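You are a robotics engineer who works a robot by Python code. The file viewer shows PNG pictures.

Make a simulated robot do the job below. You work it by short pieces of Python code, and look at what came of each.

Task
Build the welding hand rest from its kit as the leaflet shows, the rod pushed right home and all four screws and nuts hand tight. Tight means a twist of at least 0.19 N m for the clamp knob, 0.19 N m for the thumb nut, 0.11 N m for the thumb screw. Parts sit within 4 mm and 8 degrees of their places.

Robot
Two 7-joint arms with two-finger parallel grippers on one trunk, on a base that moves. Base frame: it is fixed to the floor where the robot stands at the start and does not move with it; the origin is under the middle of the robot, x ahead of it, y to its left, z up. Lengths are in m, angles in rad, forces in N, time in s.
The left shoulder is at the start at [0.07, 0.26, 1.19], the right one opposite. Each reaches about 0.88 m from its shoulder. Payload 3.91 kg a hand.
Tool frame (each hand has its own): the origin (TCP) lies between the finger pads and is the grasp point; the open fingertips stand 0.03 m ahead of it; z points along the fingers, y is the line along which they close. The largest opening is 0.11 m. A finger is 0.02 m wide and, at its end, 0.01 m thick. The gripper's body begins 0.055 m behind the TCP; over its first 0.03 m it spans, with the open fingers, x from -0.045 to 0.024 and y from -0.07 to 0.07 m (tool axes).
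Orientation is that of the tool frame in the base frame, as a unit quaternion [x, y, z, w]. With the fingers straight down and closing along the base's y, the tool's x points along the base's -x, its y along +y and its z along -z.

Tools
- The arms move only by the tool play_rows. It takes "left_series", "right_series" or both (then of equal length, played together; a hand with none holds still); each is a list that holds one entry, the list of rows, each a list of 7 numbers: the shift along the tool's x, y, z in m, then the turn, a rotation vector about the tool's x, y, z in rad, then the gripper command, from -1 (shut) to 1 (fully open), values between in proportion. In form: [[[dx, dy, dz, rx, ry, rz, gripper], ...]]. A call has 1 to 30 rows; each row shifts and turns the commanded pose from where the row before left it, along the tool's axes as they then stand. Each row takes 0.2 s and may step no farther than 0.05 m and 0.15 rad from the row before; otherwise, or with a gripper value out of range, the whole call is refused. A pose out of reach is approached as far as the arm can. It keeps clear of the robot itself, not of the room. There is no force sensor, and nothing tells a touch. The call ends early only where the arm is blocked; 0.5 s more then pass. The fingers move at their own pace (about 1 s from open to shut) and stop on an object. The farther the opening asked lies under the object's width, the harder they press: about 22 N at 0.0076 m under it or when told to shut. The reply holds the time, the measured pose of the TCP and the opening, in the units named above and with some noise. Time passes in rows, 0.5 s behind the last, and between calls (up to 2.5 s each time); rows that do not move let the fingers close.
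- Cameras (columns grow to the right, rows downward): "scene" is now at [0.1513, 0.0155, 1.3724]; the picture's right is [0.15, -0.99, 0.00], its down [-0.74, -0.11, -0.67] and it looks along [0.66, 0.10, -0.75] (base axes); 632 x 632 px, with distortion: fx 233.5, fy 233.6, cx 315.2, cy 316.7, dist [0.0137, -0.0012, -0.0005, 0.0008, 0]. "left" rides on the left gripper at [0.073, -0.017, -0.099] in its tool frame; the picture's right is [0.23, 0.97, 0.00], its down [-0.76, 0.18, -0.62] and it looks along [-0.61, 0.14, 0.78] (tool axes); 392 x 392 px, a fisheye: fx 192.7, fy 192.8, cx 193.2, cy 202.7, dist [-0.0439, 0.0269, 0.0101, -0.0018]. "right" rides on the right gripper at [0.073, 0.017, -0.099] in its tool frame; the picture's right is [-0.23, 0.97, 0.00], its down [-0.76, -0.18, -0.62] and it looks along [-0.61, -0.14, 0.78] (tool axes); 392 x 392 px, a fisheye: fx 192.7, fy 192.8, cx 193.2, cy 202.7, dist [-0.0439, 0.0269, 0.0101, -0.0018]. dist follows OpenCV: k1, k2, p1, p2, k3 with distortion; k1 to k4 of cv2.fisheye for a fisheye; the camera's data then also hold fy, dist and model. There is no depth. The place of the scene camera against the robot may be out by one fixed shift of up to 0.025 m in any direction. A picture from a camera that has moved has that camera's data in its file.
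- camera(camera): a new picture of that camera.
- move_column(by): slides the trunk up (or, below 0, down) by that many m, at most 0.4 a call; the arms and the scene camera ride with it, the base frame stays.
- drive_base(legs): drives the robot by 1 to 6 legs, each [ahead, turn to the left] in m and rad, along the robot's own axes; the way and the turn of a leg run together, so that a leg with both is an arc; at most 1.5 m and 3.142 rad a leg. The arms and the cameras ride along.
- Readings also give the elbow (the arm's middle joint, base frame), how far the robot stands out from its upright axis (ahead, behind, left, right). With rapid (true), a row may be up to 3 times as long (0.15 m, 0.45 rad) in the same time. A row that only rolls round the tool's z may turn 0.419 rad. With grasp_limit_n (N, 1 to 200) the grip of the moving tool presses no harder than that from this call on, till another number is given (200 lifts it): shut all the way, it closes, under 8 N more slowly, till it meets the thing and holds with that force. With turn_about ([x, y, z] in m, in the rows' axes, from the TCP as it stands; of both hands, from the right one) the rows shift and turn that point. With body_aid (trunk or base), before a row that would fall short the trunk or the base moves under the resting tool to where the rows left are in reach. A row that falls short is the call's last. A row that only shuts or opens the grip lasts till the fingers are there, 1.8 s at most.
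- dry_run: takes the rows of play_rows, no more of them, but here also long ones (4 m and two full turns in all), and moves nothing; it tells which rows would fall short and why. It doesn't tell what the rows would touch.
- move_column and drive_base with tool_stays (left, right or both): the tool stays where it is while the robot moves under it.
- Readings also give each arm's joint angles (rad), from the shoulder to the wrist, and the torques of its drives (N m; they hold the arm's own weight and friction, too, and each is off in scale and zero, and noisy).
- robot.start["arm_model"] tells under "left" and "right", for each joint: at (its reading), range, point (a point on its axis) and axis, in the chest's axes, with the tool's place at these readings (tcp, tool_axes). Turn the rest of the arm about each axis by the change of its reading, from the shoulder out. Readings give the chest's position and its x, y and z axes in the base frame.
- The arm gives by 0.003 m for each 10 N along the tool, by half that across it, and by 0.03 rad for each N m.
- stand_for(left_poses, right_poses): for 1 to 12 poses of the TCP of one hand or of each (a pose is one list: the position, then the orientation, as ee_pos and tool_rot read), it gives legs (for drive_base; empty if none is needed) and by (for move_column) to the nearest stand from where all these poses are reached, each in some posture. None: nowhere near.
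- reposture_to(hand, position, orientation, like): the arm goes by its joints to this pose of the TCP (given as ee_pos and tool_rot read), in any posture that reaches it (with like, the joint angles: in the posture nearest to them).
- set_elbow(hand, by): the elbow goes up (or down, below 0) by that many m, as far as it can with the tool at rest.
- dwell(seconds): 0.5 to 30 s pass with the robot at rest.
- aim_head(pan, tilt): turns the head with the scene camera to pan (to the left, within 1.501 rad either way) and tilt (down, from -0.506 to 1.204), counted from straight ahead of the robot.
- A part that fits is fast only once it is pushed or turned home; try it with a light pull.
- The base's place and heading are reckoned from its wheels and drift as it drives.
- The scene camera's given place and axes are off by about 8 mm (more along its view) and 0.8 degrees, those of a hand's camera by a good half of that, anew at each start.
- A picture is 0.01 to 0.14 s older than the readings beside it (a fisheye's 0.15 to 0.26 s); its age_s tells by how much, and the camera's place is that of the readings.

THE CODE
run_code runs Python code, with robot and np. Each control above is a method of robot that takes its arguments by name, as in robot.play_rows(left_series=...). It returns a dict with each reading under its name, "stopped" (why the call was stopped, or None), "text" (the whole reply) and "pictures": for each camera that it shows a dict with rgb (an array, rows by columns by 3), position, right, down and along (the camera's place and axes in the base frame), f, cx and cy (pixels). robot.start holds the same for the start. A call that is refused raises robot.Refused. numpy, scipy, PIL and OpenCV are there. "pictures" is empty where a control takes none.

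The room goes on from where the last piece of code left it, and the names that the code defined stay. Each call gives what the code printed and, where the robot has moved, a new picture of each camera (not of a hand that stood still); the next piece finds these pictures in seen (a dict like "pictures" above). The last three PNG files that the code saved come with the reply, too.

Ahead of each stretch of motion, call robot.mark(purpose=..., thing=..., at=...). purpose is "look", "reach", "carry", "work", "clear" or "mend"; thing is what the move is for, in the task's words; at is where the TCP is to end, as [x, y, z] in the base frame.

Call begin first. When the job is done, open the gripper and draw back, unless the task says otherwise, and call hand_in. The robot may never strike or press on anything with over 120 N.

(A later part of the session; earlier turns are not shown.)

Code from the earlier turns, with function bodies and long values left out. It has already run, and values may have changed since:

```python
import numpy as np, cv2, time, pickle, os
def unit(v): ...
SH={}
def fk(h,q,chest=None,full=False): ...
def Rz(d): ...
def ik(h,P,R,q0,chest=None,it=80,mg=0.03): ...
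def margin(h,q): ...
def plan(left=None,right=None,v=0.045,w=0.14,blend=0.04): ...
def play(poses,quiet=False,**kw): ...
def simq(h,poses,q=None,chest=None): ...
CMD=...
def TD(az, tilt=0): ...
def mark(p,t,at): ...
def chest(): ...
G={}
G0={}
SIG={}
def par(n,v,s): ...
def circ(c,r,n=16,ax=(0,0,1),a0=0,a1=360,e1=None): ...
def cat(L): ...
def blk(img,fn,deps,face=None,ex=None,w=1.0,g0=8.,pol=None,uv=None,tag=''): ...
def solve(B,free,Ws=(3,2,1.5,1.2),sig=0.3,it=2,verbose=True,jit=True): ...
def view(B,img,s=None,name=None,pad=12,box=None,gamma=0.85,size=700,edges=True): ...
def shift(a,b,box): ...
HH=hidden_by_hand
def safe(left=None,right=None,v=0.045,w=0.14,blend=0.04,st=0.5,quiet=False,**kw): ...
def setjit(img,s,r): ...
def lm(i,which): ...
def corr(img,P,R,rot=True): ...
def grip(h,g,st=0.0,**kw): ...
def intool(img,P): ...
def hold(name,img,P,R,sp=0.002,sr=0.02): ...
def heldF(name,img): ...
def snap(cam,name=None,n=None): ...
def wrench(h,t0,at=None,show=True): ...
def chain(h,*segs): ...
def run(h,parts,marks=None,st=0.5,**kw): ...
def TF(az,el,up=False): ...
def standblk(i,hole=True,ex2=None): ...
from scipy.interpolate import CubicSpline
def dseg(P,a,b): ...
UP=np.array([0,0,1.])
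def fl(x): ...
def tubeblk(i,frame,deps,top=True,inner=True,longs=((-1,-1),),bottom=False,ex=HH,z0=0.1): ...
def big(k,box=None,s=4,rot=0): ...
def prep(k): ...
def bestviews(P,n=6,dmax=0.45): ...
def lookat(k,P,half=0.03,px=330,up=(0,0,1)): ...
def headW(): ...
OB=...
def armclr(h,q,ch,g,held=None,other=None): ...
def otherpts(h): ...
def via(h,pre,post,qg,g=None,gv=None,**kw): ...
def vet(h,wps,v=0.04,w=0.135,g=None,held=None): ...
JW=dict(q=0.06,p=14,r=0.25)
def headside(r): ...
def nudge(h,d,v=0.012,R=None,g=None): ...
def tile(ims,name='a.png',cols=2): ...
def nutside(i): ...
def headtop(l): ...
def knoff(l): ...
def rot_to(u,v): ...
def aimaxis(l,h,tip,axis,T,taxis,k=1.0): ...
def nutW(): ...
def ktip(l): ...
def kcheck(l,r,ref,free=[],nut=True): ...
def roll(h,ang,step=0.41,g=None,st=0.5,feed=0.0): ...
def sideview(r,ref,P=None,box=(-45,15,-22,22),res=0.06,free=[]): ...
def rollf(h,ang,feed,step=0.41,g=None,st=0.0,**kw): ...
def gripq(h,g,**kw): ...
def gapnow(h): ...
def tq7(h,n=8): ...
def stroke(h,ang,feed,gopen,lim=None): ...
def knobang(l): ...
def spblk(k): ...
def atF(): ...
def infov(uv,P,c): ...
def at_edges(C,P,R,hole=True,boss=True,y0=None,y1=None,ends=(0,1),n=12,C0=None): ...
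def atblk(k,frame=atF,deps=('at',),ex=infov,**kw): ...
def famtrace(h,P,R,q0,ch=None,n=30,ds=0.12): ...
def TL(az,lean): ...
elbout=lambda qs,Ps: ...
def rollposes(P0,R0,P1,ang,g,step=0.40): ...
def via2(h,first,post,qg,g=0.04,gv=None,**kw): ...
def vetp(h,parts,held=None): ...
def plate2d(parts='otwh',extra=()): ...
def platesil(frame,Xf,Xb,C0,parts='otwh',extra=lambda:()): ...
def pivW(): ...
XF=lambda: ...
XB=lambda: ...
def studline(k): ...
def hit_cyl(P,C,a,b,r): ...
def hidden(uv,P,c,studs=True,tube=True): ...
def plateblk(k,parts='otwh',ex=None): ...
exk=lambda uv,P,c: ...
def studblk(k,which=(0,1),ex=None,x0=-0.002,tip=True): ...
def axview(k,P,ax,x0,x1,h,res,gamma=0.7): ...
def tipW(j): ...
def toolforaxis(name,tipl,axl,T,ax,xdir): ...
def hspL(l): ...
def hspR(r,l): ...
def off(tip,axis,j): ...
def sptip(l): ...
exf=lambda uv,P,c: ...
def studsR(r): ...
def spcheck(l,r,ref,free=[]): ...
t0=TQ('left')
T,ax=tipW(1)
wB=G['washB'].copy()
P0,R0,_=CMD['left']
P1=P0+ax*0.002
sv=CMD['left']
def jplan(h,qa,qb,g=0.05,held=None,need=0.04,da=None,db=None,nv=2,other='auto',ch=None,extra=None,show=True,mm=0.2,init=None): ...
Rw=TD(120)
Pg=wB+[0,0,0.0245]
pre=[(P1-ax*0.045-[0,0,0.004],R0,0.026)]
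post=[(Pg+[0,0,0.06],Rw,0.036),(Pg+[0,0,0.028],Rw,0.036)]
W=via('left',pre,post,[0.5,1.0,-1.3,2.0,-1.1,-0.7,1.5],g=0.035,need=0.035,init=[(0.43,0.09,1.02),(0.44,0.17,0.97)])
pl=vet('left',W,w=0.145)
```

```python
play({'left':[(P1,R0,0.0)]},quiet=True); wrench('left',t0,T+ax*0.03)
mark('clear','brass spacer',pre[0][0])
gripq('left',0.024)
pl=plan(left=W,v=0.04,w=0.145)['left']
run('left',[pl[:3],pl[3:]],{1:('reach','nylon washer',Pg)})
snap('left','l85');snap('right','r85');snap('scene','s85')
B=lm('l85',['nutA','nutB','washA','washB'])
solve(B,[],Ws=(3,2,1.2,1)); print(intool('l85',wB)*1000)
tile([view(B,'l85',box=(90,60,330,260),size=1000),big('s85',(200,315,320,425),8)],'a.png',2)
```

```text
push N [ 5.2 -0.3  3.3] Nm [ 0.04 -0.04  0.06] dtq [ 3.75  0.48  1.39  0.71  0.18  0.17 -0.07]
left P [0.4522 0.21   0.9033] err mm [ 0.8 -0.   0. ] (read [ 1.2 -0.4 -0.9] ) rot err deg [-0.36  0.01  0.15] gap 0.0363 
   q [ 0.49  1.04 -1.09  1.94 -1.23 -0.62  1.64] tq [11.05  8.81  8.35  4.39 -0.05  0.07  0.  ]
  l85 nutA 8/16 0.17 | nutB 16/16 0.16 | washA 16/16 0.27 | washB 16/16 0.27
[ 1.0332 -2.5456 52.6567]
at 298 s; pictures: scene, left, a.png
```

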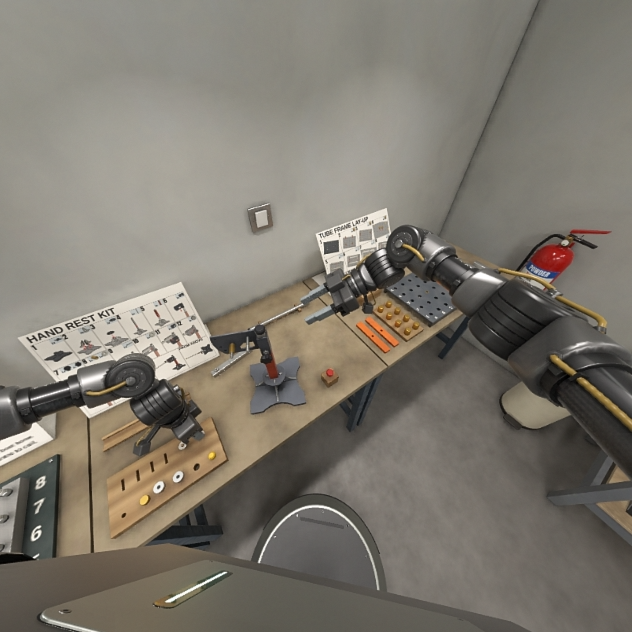

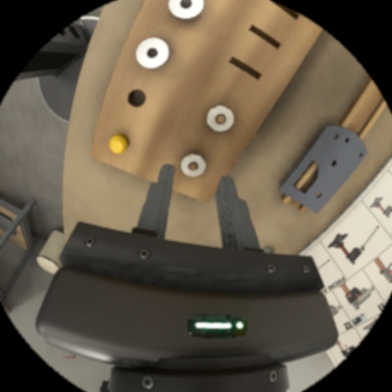

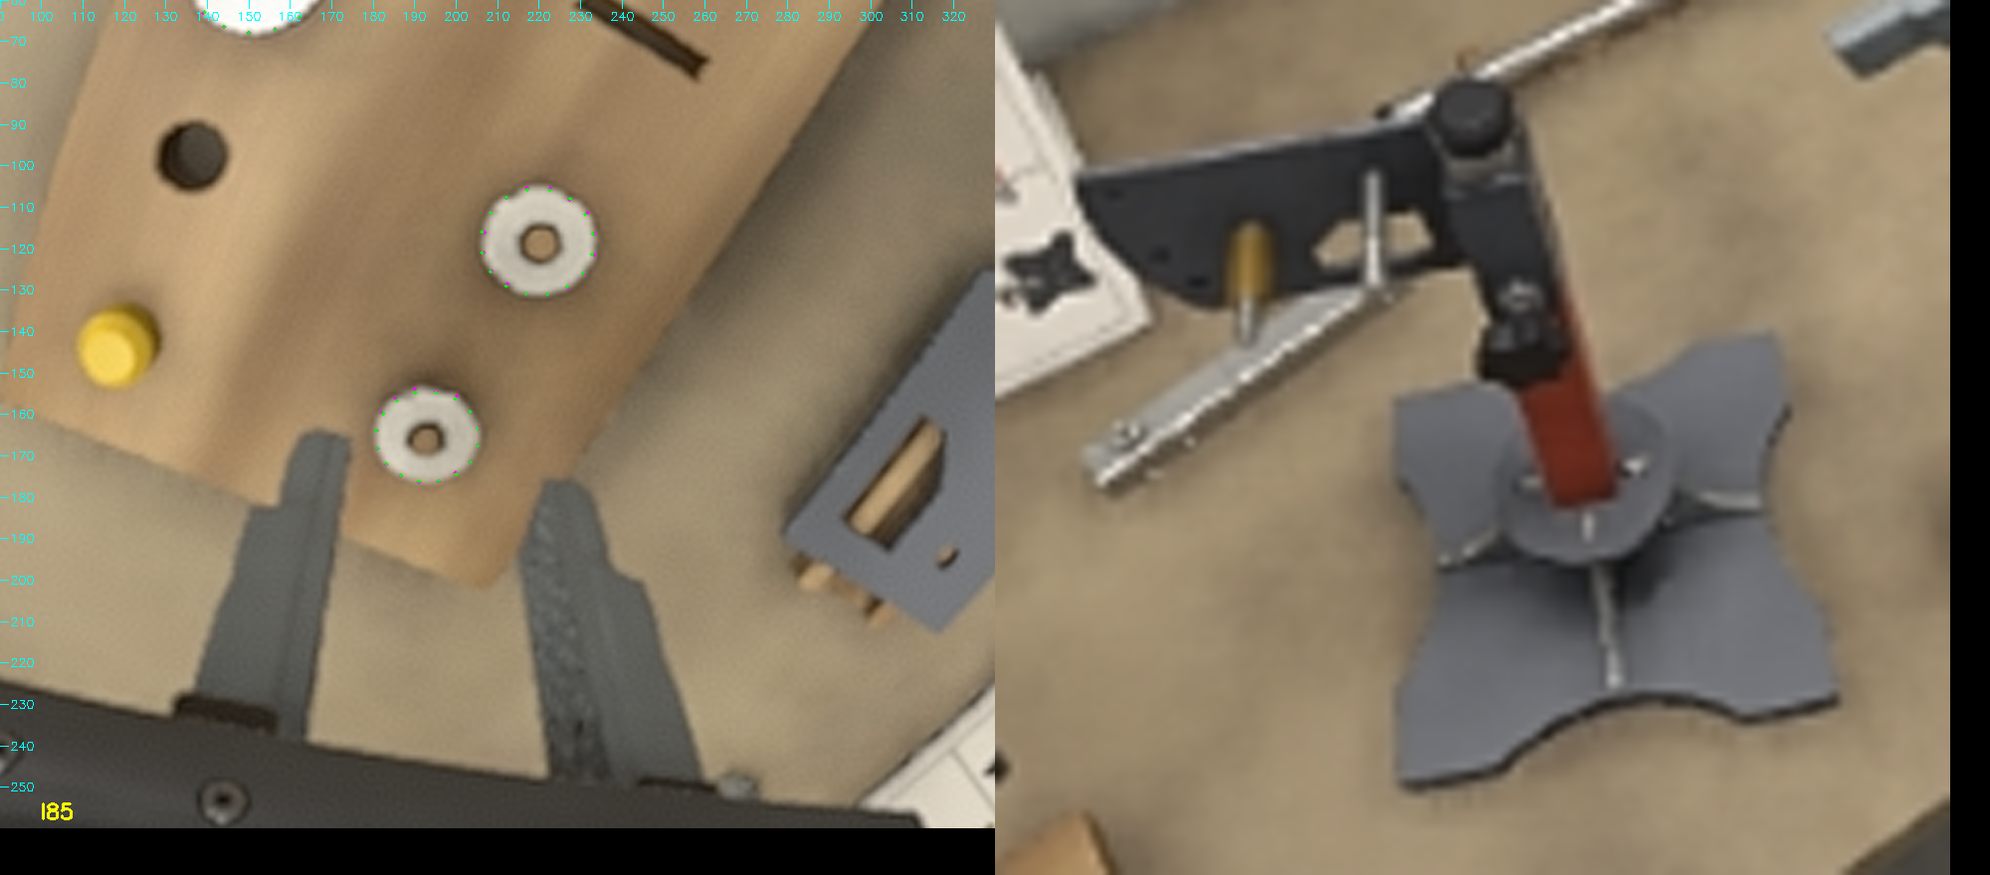

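```python
Pg=wB+[0,0,0.0238]
P,R=corr('l85',Pg,Rw)[:2]
safe(left=[(P+[0,0,0.012],R,0.034),(P,R,0.034)],v=0.014)
snap('left','l86')
B=lm('l86',['nutA','nutB','washA','washB']); G['j_l86']=G['j_l85'].copy()
solve(B,[],Ws=(3,2,1.2,1)); print(intool('l86',wB)*1000)
tile([view(B,'l86',box=(140,100,280,220),size=900)],'a.png',1)
```

```text
left P [0.4511 0.2102 0.8742] err mm [ 2.3  0.9 -0.2] (read [ 2.2  0.2 -1.7] ) rot err deg [-0.32 -0.25 -0.22] gap 0.0344 
   q [ 0.44  1.   -1.1   1.86 -1.14 -0.65  1.54] tq [11.08  9.03  8.07  4.49 -0.05  0.06  0.01]
  l86 nutA 4/16 0.19 | nutB 16/16 0.18 | washA 16/16 0.34 | washB 16/16 0.30
[-0.0889 -0.0593 22.9302]
at 300 s; pictures: scene, left, a.png
```

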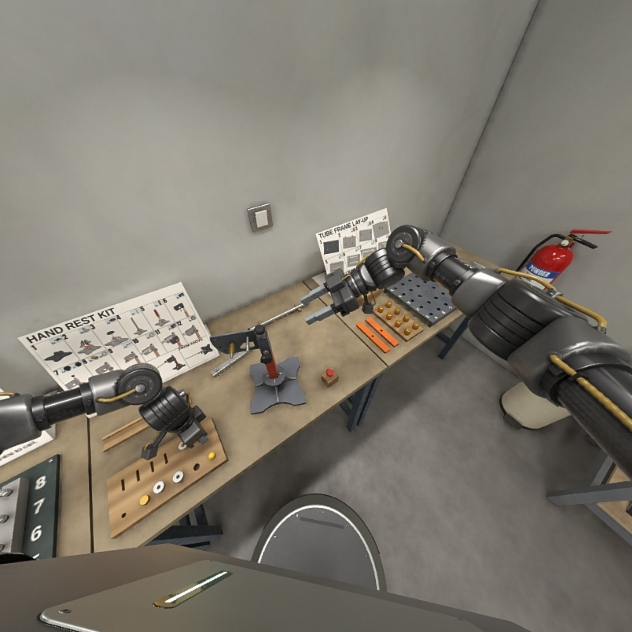

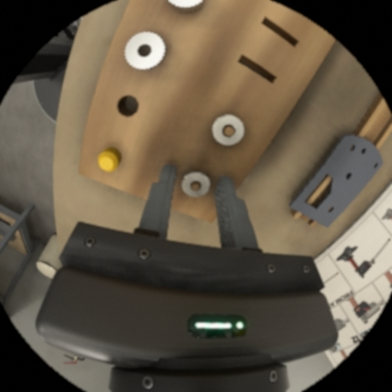

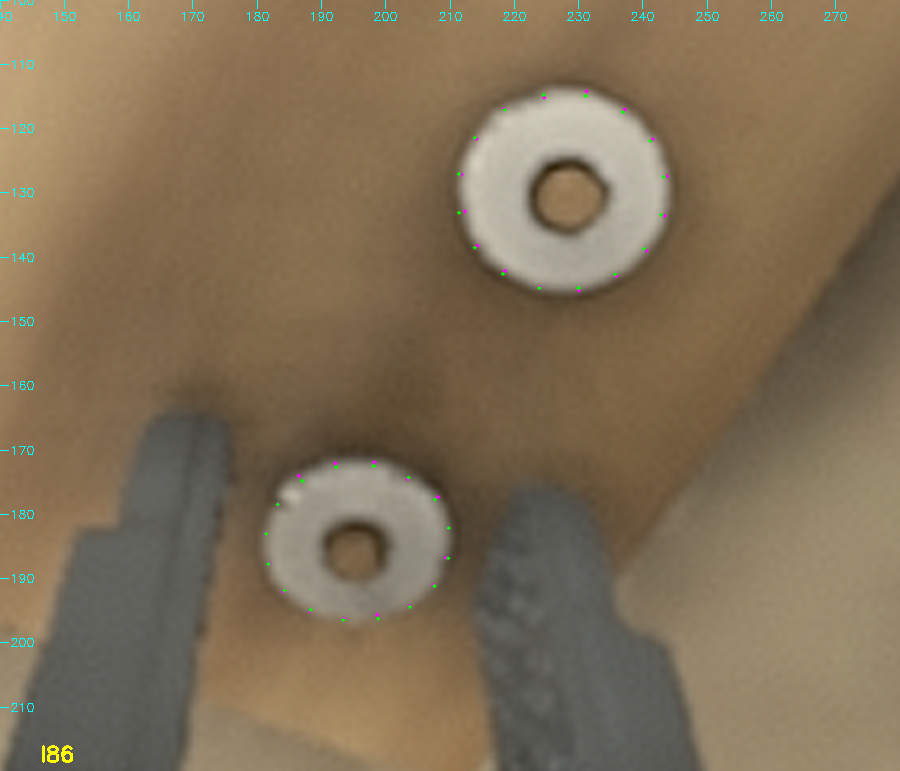

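```python
hold('hwa','l86',wB.copy(),np.eye(3)); par('waS',np.array([0.0112,0.003,0.0044]),np.array([0.0003,0.0005,0.0004]))
OB['sp']=lambda X:dseg(X,*[pivW()[0]+pivW()[1]@np.r_[x,G['st1'][:2]] for x in(-0.015,0.011)])-0.0065
T,ax=tipW(0); Ph,Rh=headW()
Pt,Rt=toolforaxis('hwa',np.array([0,0,-0.003]),-UP,T-0.012*ax,ax,Rh[:,1]*0.95+Rh[:,2]*0.3); print(Pt,Rt)
P0,R0,_=CMD['left']; sv=CMD['left']; CMD['left']=(P0,R0,0.0)
pre=[(P0+[0,0,0.025],R0,0.0)]; post=[(Pt-0.022*ax,Rt,0.0),(Pt,Rt,0.0)]
W=via('left',pre,post,[-0.22,0.13,-0.78,2.11,1.1,-0.07,-2.2],g=0.022,gv=0.0,need=0.035,init=[(0.44,0.16,0.97),(0.43,0.08,1.04)])
pl=vet('left',W,w=0.145); print(np.round(simq('left',pl)[::2],2)); CMD['left']=sv
```

```text
[0.491  0.0151 1.088 ] [[ 0.1028 -0.0314  0.9942]
 [ 0.9544 -0.2787 -0.1075]
 [ 0.2804  0.9599  0.0013]]
   [ 0.48  1.03 -1.09  1.95 -1.24 -0.64  1.65] m 0.22 clr 0.009 [0.449 0.209 0.899] [-0.    0.01 -1.  ]
   [ 0.41  1.19 -1.07  2.11 -0.92 -0.66  1.29] m 0.41 clr 0.044 [0.461 0.203 0.937] [ 0.14 -0.16 -0.98]
   [ 0.32  1.3  -1.06  2.24 -0.56 -0.66  0.89] m 0.28 clr 0.081 [0.461 0.181 0.977] [ 0.25 -0.34 -0.91]
   [ 0.19  1.33 -1.09  2.31 -0.12 -0.63  0.41] m 0.21 clr 0.084 [0.451 0.143 1.004] [ 0.33 -0.52 -0.79]
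   [ 0.02  1.24 -1.13  2.31  0.37 -0.55 -0.14] m 0.20 clr 0.083 [0.444 0.114 1.016] [ 0.46 -0.64 -0.61]
   [-0.13  1.05 -1.15  2.28  0.8  -0.44 -0.71] m 0.24 clr 0.076 [0.442 0.103 1.017] [ 0.65 -0.63 -0.44]
   [-0.22  0.79 -1.08  2.23  1.05 -0.31 -1.24] m 0.28 clr 0.062 [0.441 0.081 1.025] [ 0.81 -0.52 -0.26]
   [-0.26  0.47 -0.93  2.18  1.11 -0.18 -1.71] m 0.33 clr 0.043 [0.452 0.043 1.053] [ 0.93 -0.35 -0.1 ]
   [-0.27  0.12 -0.75  2.14  1.08 -0.05 -2.16] m 0.38 clr 0.024 [0.469 0.017 1.088] [ 0.99 -0.11  0.  ]
20 rows dry ok | end [-0.15  0.2  -0.85  2.1   1.23 -0.12 -2.11] min margin 0.20 clr [0.   0.02 0.04 0.06 0.07 0.09 0.09 0.08 0.09 0.08 0.08 0.08 0.07 0.06 0.05 0.05 0.04 0.03 0.02 0.  ]
[[ 0.47  1.03 -1.1   1.92 -1.22 -0.64  1.62  0.  ]
 [ 0.4   1.16 -1.05  2.08 -0.99 -0.66  1.35  0.  ]
 [ 0.3   1.28 -1.01  2.21 -0.67 -0.67  0.98  0.  ]
 [ 0.16  1.32 -0.99  2.29 -0.28 -0.65  0.56  0.  ]
 [-0.02  1.26 -0.99  2.32  0.17 -0.58  0.04  0.  ]
 [-0.2   1.1  -0.97  2.29  0.57 -0.49 -0.5   0.  ]
 [-0.3   0.89 -0.95  2.26  0.83 -0.38 -0.99  0.  ]
 [-0.31  0.63 -0.93  2.22  1.   -0.26 -1.43  0.  ]
 [-0.25  0.38 -0.9   2.17  1.13 -0.15 -1.84  0.  ]
 [-0.18  0.19 -0.87  2.12  1.23 -0.09 -2.13  0.  ]]
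at 300 s; pictures: scene
```

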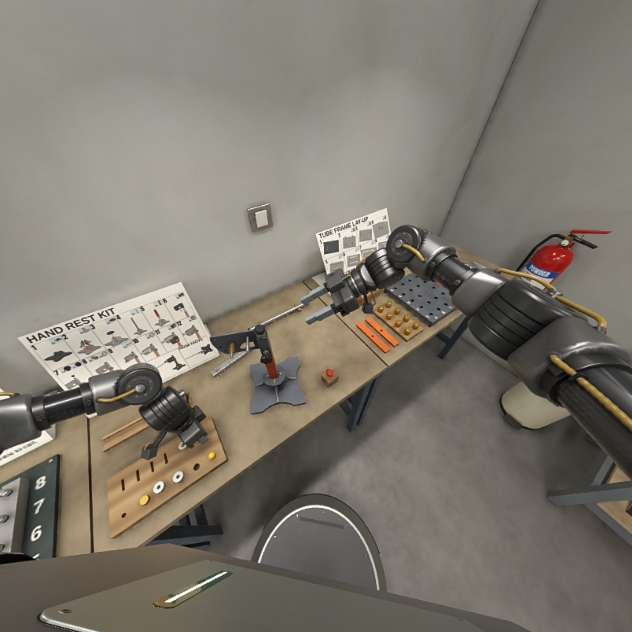

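```python
grip('left',0.0)
mark('carry','nylon washer',Pt)
parts_=chain('left',([(P0+[0,0,0.012],R0,0.0)],dict(v=0.012)),(W,dict(v=0.04,w=0.145)))
run('left',parts_)
snap('left','l87');snap('right','r87')
tile([big('l87',(110,70,290,250),5),big('r87',(190,90,270,150),10)],'a.png',2)
```

```text
left P [0.4513 0.2103 0.8741] err mm [ 2.5  1.  -0.3] (read [ 2.4  0.3 -1.8] ) rot err deg [-0.32 -0.24 -0.21] gap 0.0207 
   q [ 0.44  1.   -1.1   1.86 -1.14 -0.65  1.53] tq [11.29  8.74  8.02  4.47 -0.03  0.07 -0.01]
left P [0.4935 0.0174 1.0873] err mm [ 2.5  2.3 -0.7] (read [ 2.6  0.6 -1. ] ) rot err deg [0.01 0.04 0.02] gap 0.0207 
   q [-0.17  0.18 -0.8   2.09  1.17 -0.11 -2.11] tq [ 3.93  0.58  1.58  8.18 -0.44  0.8  -0.03]
at 306 s; pictures: scene, left, a.png
```

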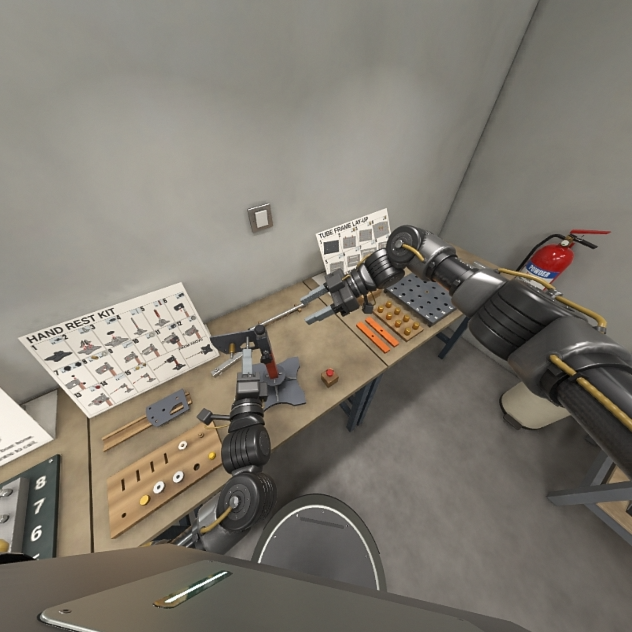

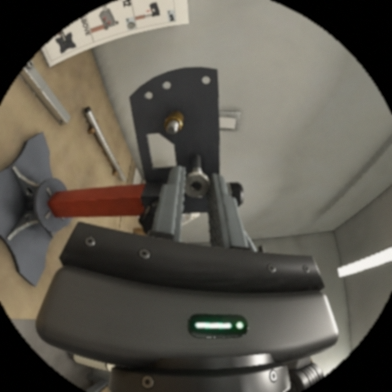

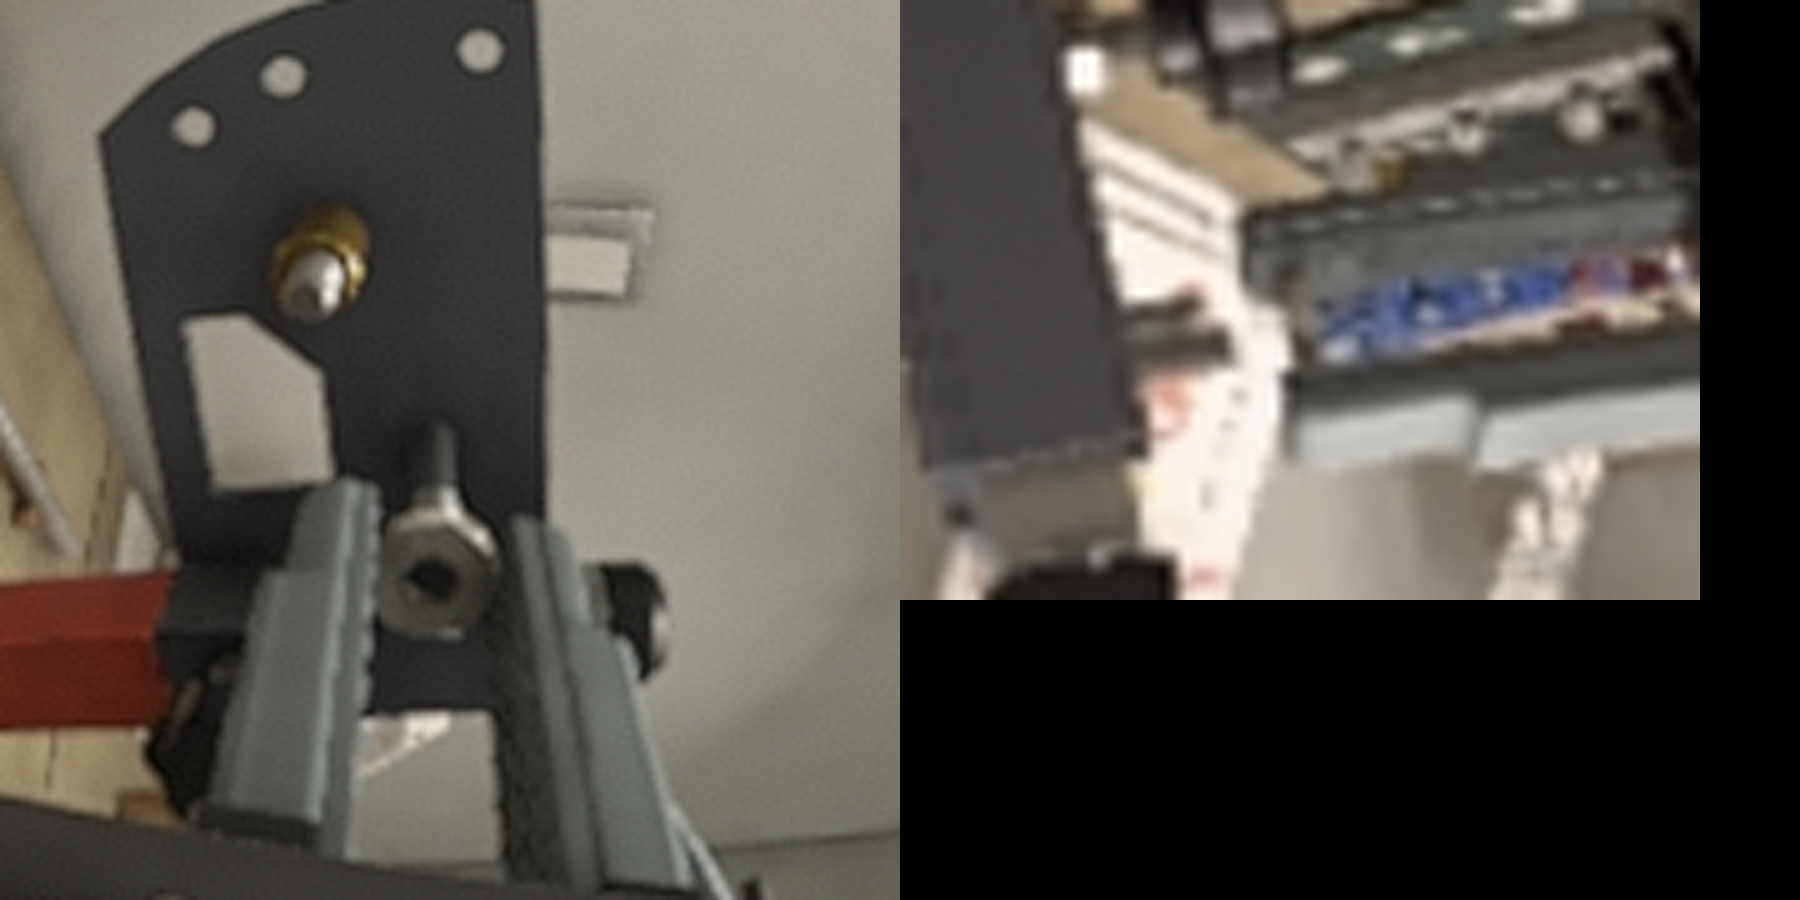

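```python
par('pT',np.array([0.004]),np.array([0.001]))
XB=lambda:G['hdS'][2]+G['pT'][0]
def plateblk(k,parts='otwh',ex=None):
    Pp,Rp=pivW(); C0=(prep(k)['_C']-Pp)@Rp
    e=hidden if ex is None else (lambda uv,P,c:hidden(uv,P,c)|ex(uv,P,c))
    return blk(k,platesil(pivW,XF,XB,C0,parts),['hw','hdS','pT','pO','pW','pH'],ex=e,tag='pl')
exw=lambda uv,P,c:np.hypot(uv[:,0]-196,uv[:,1]-184)<18
B=[]
for k in('l57','l61','l63','l68','l70','l72','l75','l77'):
    B+=[plateblk(k,'otw' if k in('l61','l63') else 'otwh',ex=exk),studblk(k),tubeblk(k,headW,['hw'],top=False,inner=False,longs=((-1,-1),),z0=0.45)]
for k in('l81','l82'): B+=[plateblk(k,'otw',ex=exf),studblk(k,ex=exf,x0=-0.014,tip=False)]
B+=[plateblk('l84','otw',ex=exf),studblk('l84',ex=exf,x0=-0.014,tip=False,which=(0,)),plateblk('l87',ex=exw),studblk('l87',which=(1,),x0=-0.016),studblk('l87',which=(0,),x0=0.009,tip=False,ex=exw)]
for k in('l81','l82','l84','l87'): setjit(k,0.002,0.012)
solve(B,[],Ws=(3,2),verbose=False)
solve(B,['pO','pW','pH','st0','st1','pT'],Ws=(2,1.5,1.2,1))
tile([view(B,k,size=660) for k in('l70','l72','l77','l81','l84','l87')],'a.png',3)
for k in('l57','l61','l68','l70','l72','l77','l81','l84','l87'): print(k,np.round(G['j_'+k]*1e3,1))
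```

```text
pO         [-23.9   23.91 -58.27  91.64] +- [1.   0.13 0.18 0.3 ]
pW         [-10.5   30.13 -20.74 -47.67  16.06 -34.87] +- [0.12 0.19 0.15 0.17 0.26 0.26]
pH         [ 78.73  13.92  76.65 -21.79  69.05 -39.64   3.79] +- [0.28 0.15 0.28 0.16 0.27 0.18 0.03]
st0        [  0.18   0.52 -32.93   4.1 ] +- [0.13 0.16 0.14 0.03]
st1        [ 45.   -16.05 -32.68   4.07] +- [0.21 0.17 0.13 0.03]
pT         [2.77] +- [0.11]
l57 [ -0.1   4.6  -1.7 -25.8   9.1 -14.8]
l61 [-0.5  0.6 -3.8  1.7 -1.5 -3.6]
l68 [ -1.3   1.8   1.1 -11.6   5.4  -7.6]
l70 [ -0.1  -0.6   2.2 -11.9   8.7   5.3]
l72 [ -1.4   3.   -0.2 -14.6   4.9  -7.8]
l77 [ -0.9   3.7  -1.  -30.3   3.8  -4.4]
l81 [ -1.4  -2.2   1.3 -10.3   5.    0.2]
l84 [-2.8 -2.6  1.3 -7.8  3.6  3.2]
l87 [ -0.6   1.1  -1.9 -11.8  -4.9 -13. ]
at 306 s; pictures: a.png
```

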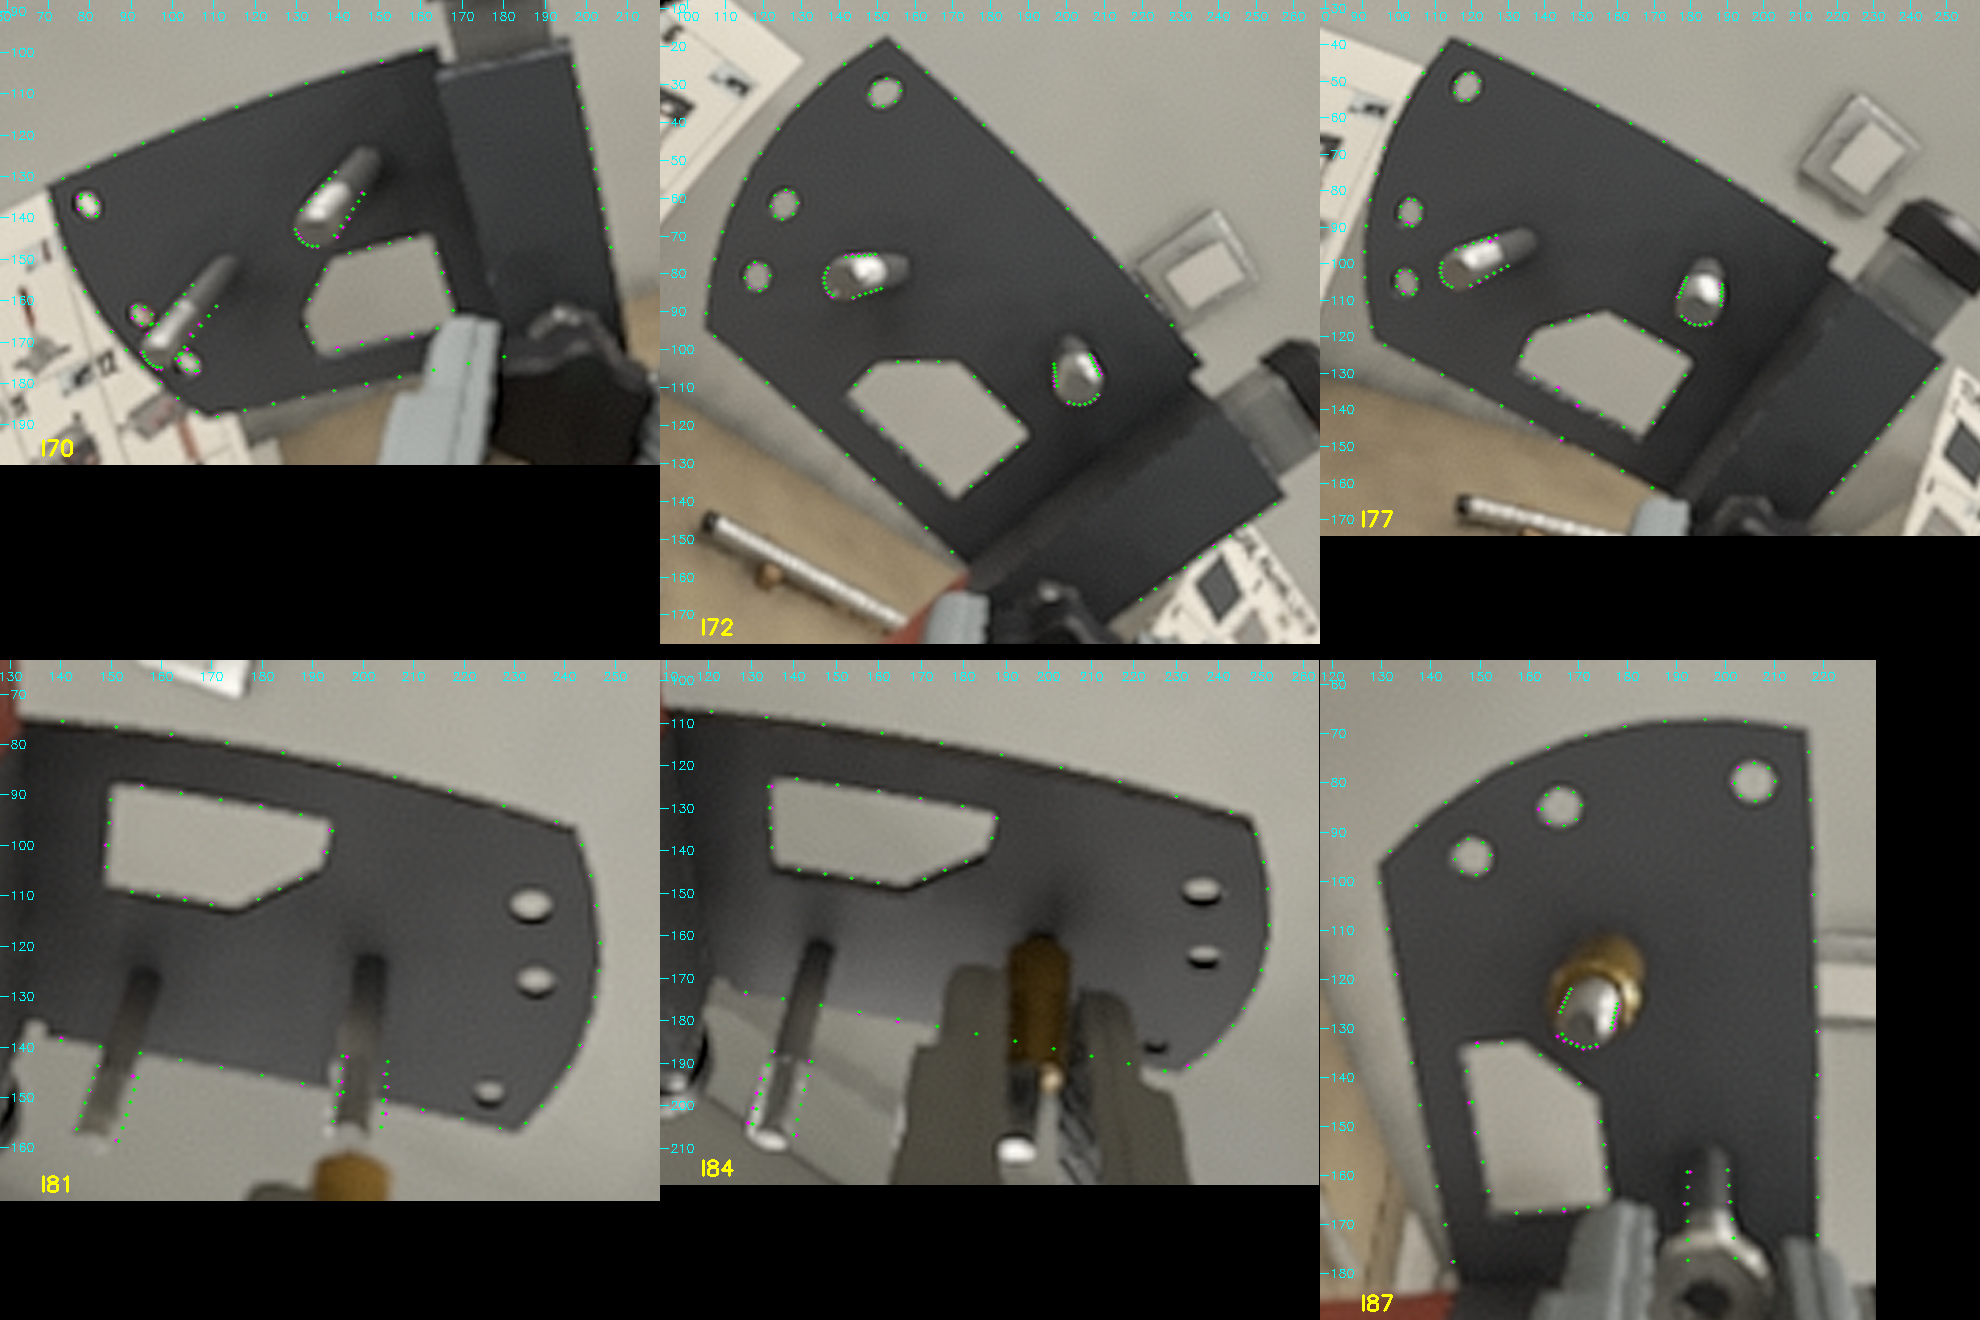

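```python
G['hdS'][2]=0.0134; G0['hdS']=G['hdS'].copy(); SIG['hdS']=np.array([0.0001,0.0003,0.0003,0.0006,0.0006])
G['hw'][3]=-0.012; G['hw'][5]=-0.003
for k in('l57','l61','l63','l68','l70','l72','l75','l77','l81','l82','l84','l87'): G['j_'+k][:]=0
solve(B,[],Ws=(4,3,2),verbose=False)
solve(B,['pO','pW','pH','st0','st1','pT','hdS'],Ws=(2,1.5,1.2,1))
for k in('l57','l61','l68','l70','l72','l77','l81','l84','l87'): print(k,np.round(G['j_'+k]*1e3,1))
def washL(l,name='hwa'):
    def fn(c):
        P,R=heldF(name,l); z=R[:,2]; d=c['_C']-P; e1=unit(d-z*(d@z))
        return cat([circ(P,G['waS'][0],7,z,130,230,e1),circ(P,G['waS'][0],5,z,-45,45,e1),circ(P,G['waS'][2],8,z)])
    return blk(l,fn,[name,'waS'],ex=HH)
def watip(l,name='hwa'):
    P,R=heldF(name,l); return P-R[:,2]*G['waS'][1],-R[:,2]
l,r='l87','r87'
setjit(l,0.0012,0.002); G['j_l87'][:]=0
G0['hw']=G['hw'].copy(); SIG['hw']=np.array([.001,.001,.0005,.012,.008,.012]); SIG['hwa']=np.array([0.0007,0.0004,0.0005,0.01,0.03,0.01])
B=[plateblk(l,ex=exw),studblk(l,which=(1,),x0=-0.016),washL(l),studsR(r),headside(r)]+fl(standblk(r,hole=False))+fl(standblk(l,hole=False))
G['j_r87']=G['j_r84'].copy()
solve(B,['hw','hwa'],Ws=(3,2,1.5,1)); d=off(*watip(l),0); print(G['j_l87']*1e3,G['j_r87']*1e3)
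T,ax=tipW(0)
tile([view(B,l,box=(150,110,240,210),size=900),axview(r,T,ax,-40,20,25,0.06)],'a.png',2)
```

```text
pO         [-23.89  24.26 -58.5   92.53] +- [1.   0.16 0.19 0.32]
pW         [-10.18  30.7  -20.67 -47.7   16.52 -34.88] +- [0.27 0.26 0.15 0.18 0.32 0.26]
pH         [ 79.43  14.22  77.4  -21.71  69.77 -39.71   3.8 ] +- [0.3  0.17 0.3  0.17 0.29 0.18 0.03]
st0        [  0.28   0.79 -32.13   4.13] +- [0.26 0.17 0.21 0.03]
st1        [ 45.14 -15.71 -31.85   4.08] +- [0.26 0.17 0.23 0.03]
pT         [2.63] +- [0.11]
hdS        [13.44 80.36 13.15 38.71 61.7 ] +- [0.09 0.3  0.22 0.32 0.44]
l57 [ 3.7  0.2  0.5 -8.2 25.9  1.5]
l61 [-1.  -1.9 -1.8  8.7 -6.4 -2.9]
l68 [-0.1  0.2  1.1 -1.7  5.1 -5. ]
l70 [ 1.  -2.   1.9 -2.8  6.2  7.4]
l72 [-1.1  0.7  0.6 -3.6  5.  -0.1]
l77 [ -0.4   1.4  -0.5 -19.4   2.7   2.4]
l81 [ -0.2   1.3   0.6   4.9   1.1 -12.2]
l84 [-1.9 -1.6  1.2  3.   4.5  1.9]
l87 [-0.8 -1.3  0.3 -0.8 -0.4 -1.3]
hw         [ 555.28  -32.3  1025.34  -15.35    3.39   -1.07] +- [0.23 0.27 0.24 2.02 2.22 2.58]
hwa        [-1.02 -0.03 22.77 -0.68 24.38  0.01] +- [ 0.29  0.13  0.44  9.6  16.66 10.  ]
  l87 pl 73/76 0.23 | stud 19/19 0.38 |  17/20 0.30 | plate 13/56 0.31 | collar 12/28 0.23
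  r87  6/6 0.47 |  24/24 0.33 | plate 21/56 0.17 | collar 21/28 0.17
at stud tip (a,b,z) [-8.49  1.37 -1.33] tilt b,z [1.11 0.29]
[-1.4817 -0.7356 -0.1975 -1.7926  3.8063 -0.1839] [-1.3589 -1.7297 -0.5646 -0.3471  0.4345  1.159 ]
at 306 s; pictures: a.png
```

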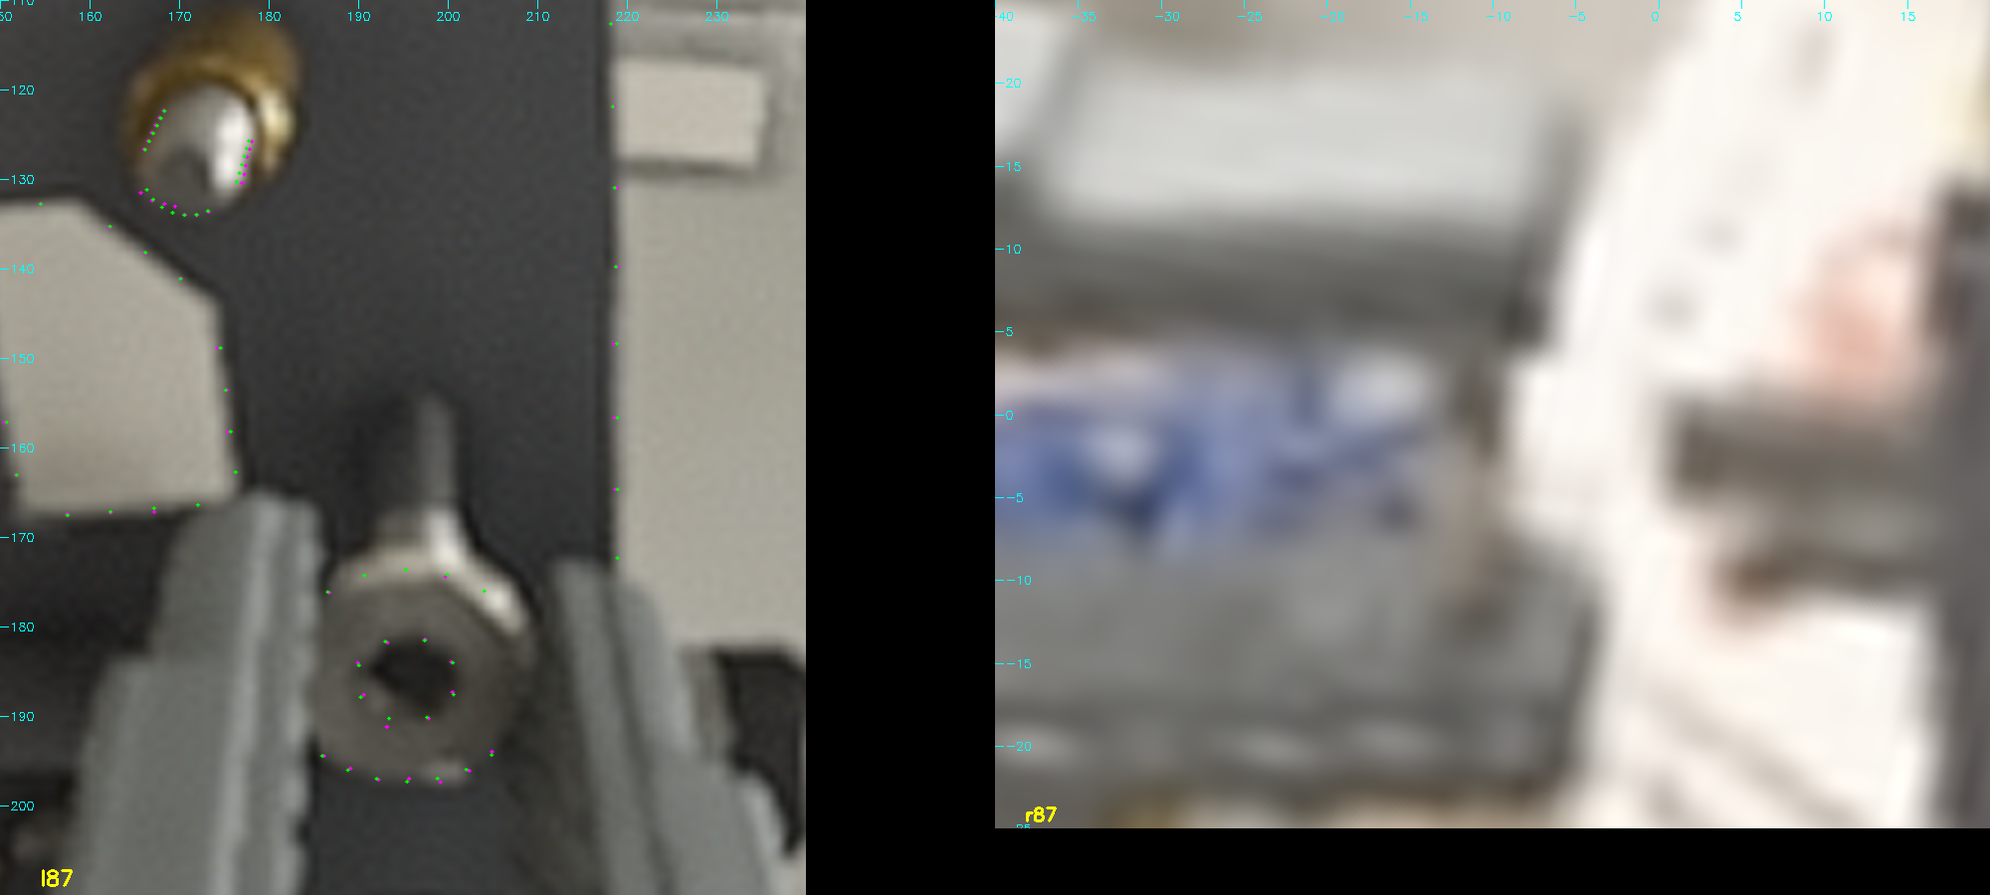

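```python
Ph,Rh=headW()
nudge('left',Rh@np.array([7.0,-1.7,1.3])/1000,v=0.006)
def wcheck(l,r,ref,free=[],name='hwa',more=[]):
    snap('left',l);snap('right',r)
    B=[plateblk(l,ex=exw),studblk(l,which=(1,),x0=-0.016),headside(r)]+fl(standblk(r,hole=False))+fl(standblk(l,hole=False))
    if name in free: B.append(washL(l,name))
    G['j_'+l]=G['j_'+ref[0]].copy();G['j_'+r]=G['j_'+ref[1]].copy()
    solve(B,free,Ws=(3,2,1.5,1)); d=off(*watip(l,name),0); T,ax=tipW(0)
    tile([view(B,l,box=(160,140,230,210),size=900),axview(r,T,ax,-30,25,22,0.055)],'a.png',2); return d
d=wcheck('l88','r88',('l87','r87'))
```

```text
left P [0.499  0.0132 1.0886] err mm [ 1.2  0.5 -0.7] (read [ 1.1 -0.3  0.6] ) rot err deg [ 0.02  0.15 -0.05] gap 0.0207 
   q [-0.16  0.17 -0.79  2.08  1.16 -0.12 -2.11] tq [ 4.21  0.52  1.87  7.98 -0.43  0.82  0.  ]
  l88 pl 73/76 0.26 | stud 19/19 0.47 | plate 15/56 0.29 | collar 12/28 0.33
  r88  24/24 0.33 | plate 21/56 0.22 | collar 19/28 0.23
at stud tip (a,b,z) [-2.44 -0.83  0.42] tilt b,z [1.08 0.34]
at 308 s; pictures: scene, left, a.png
```

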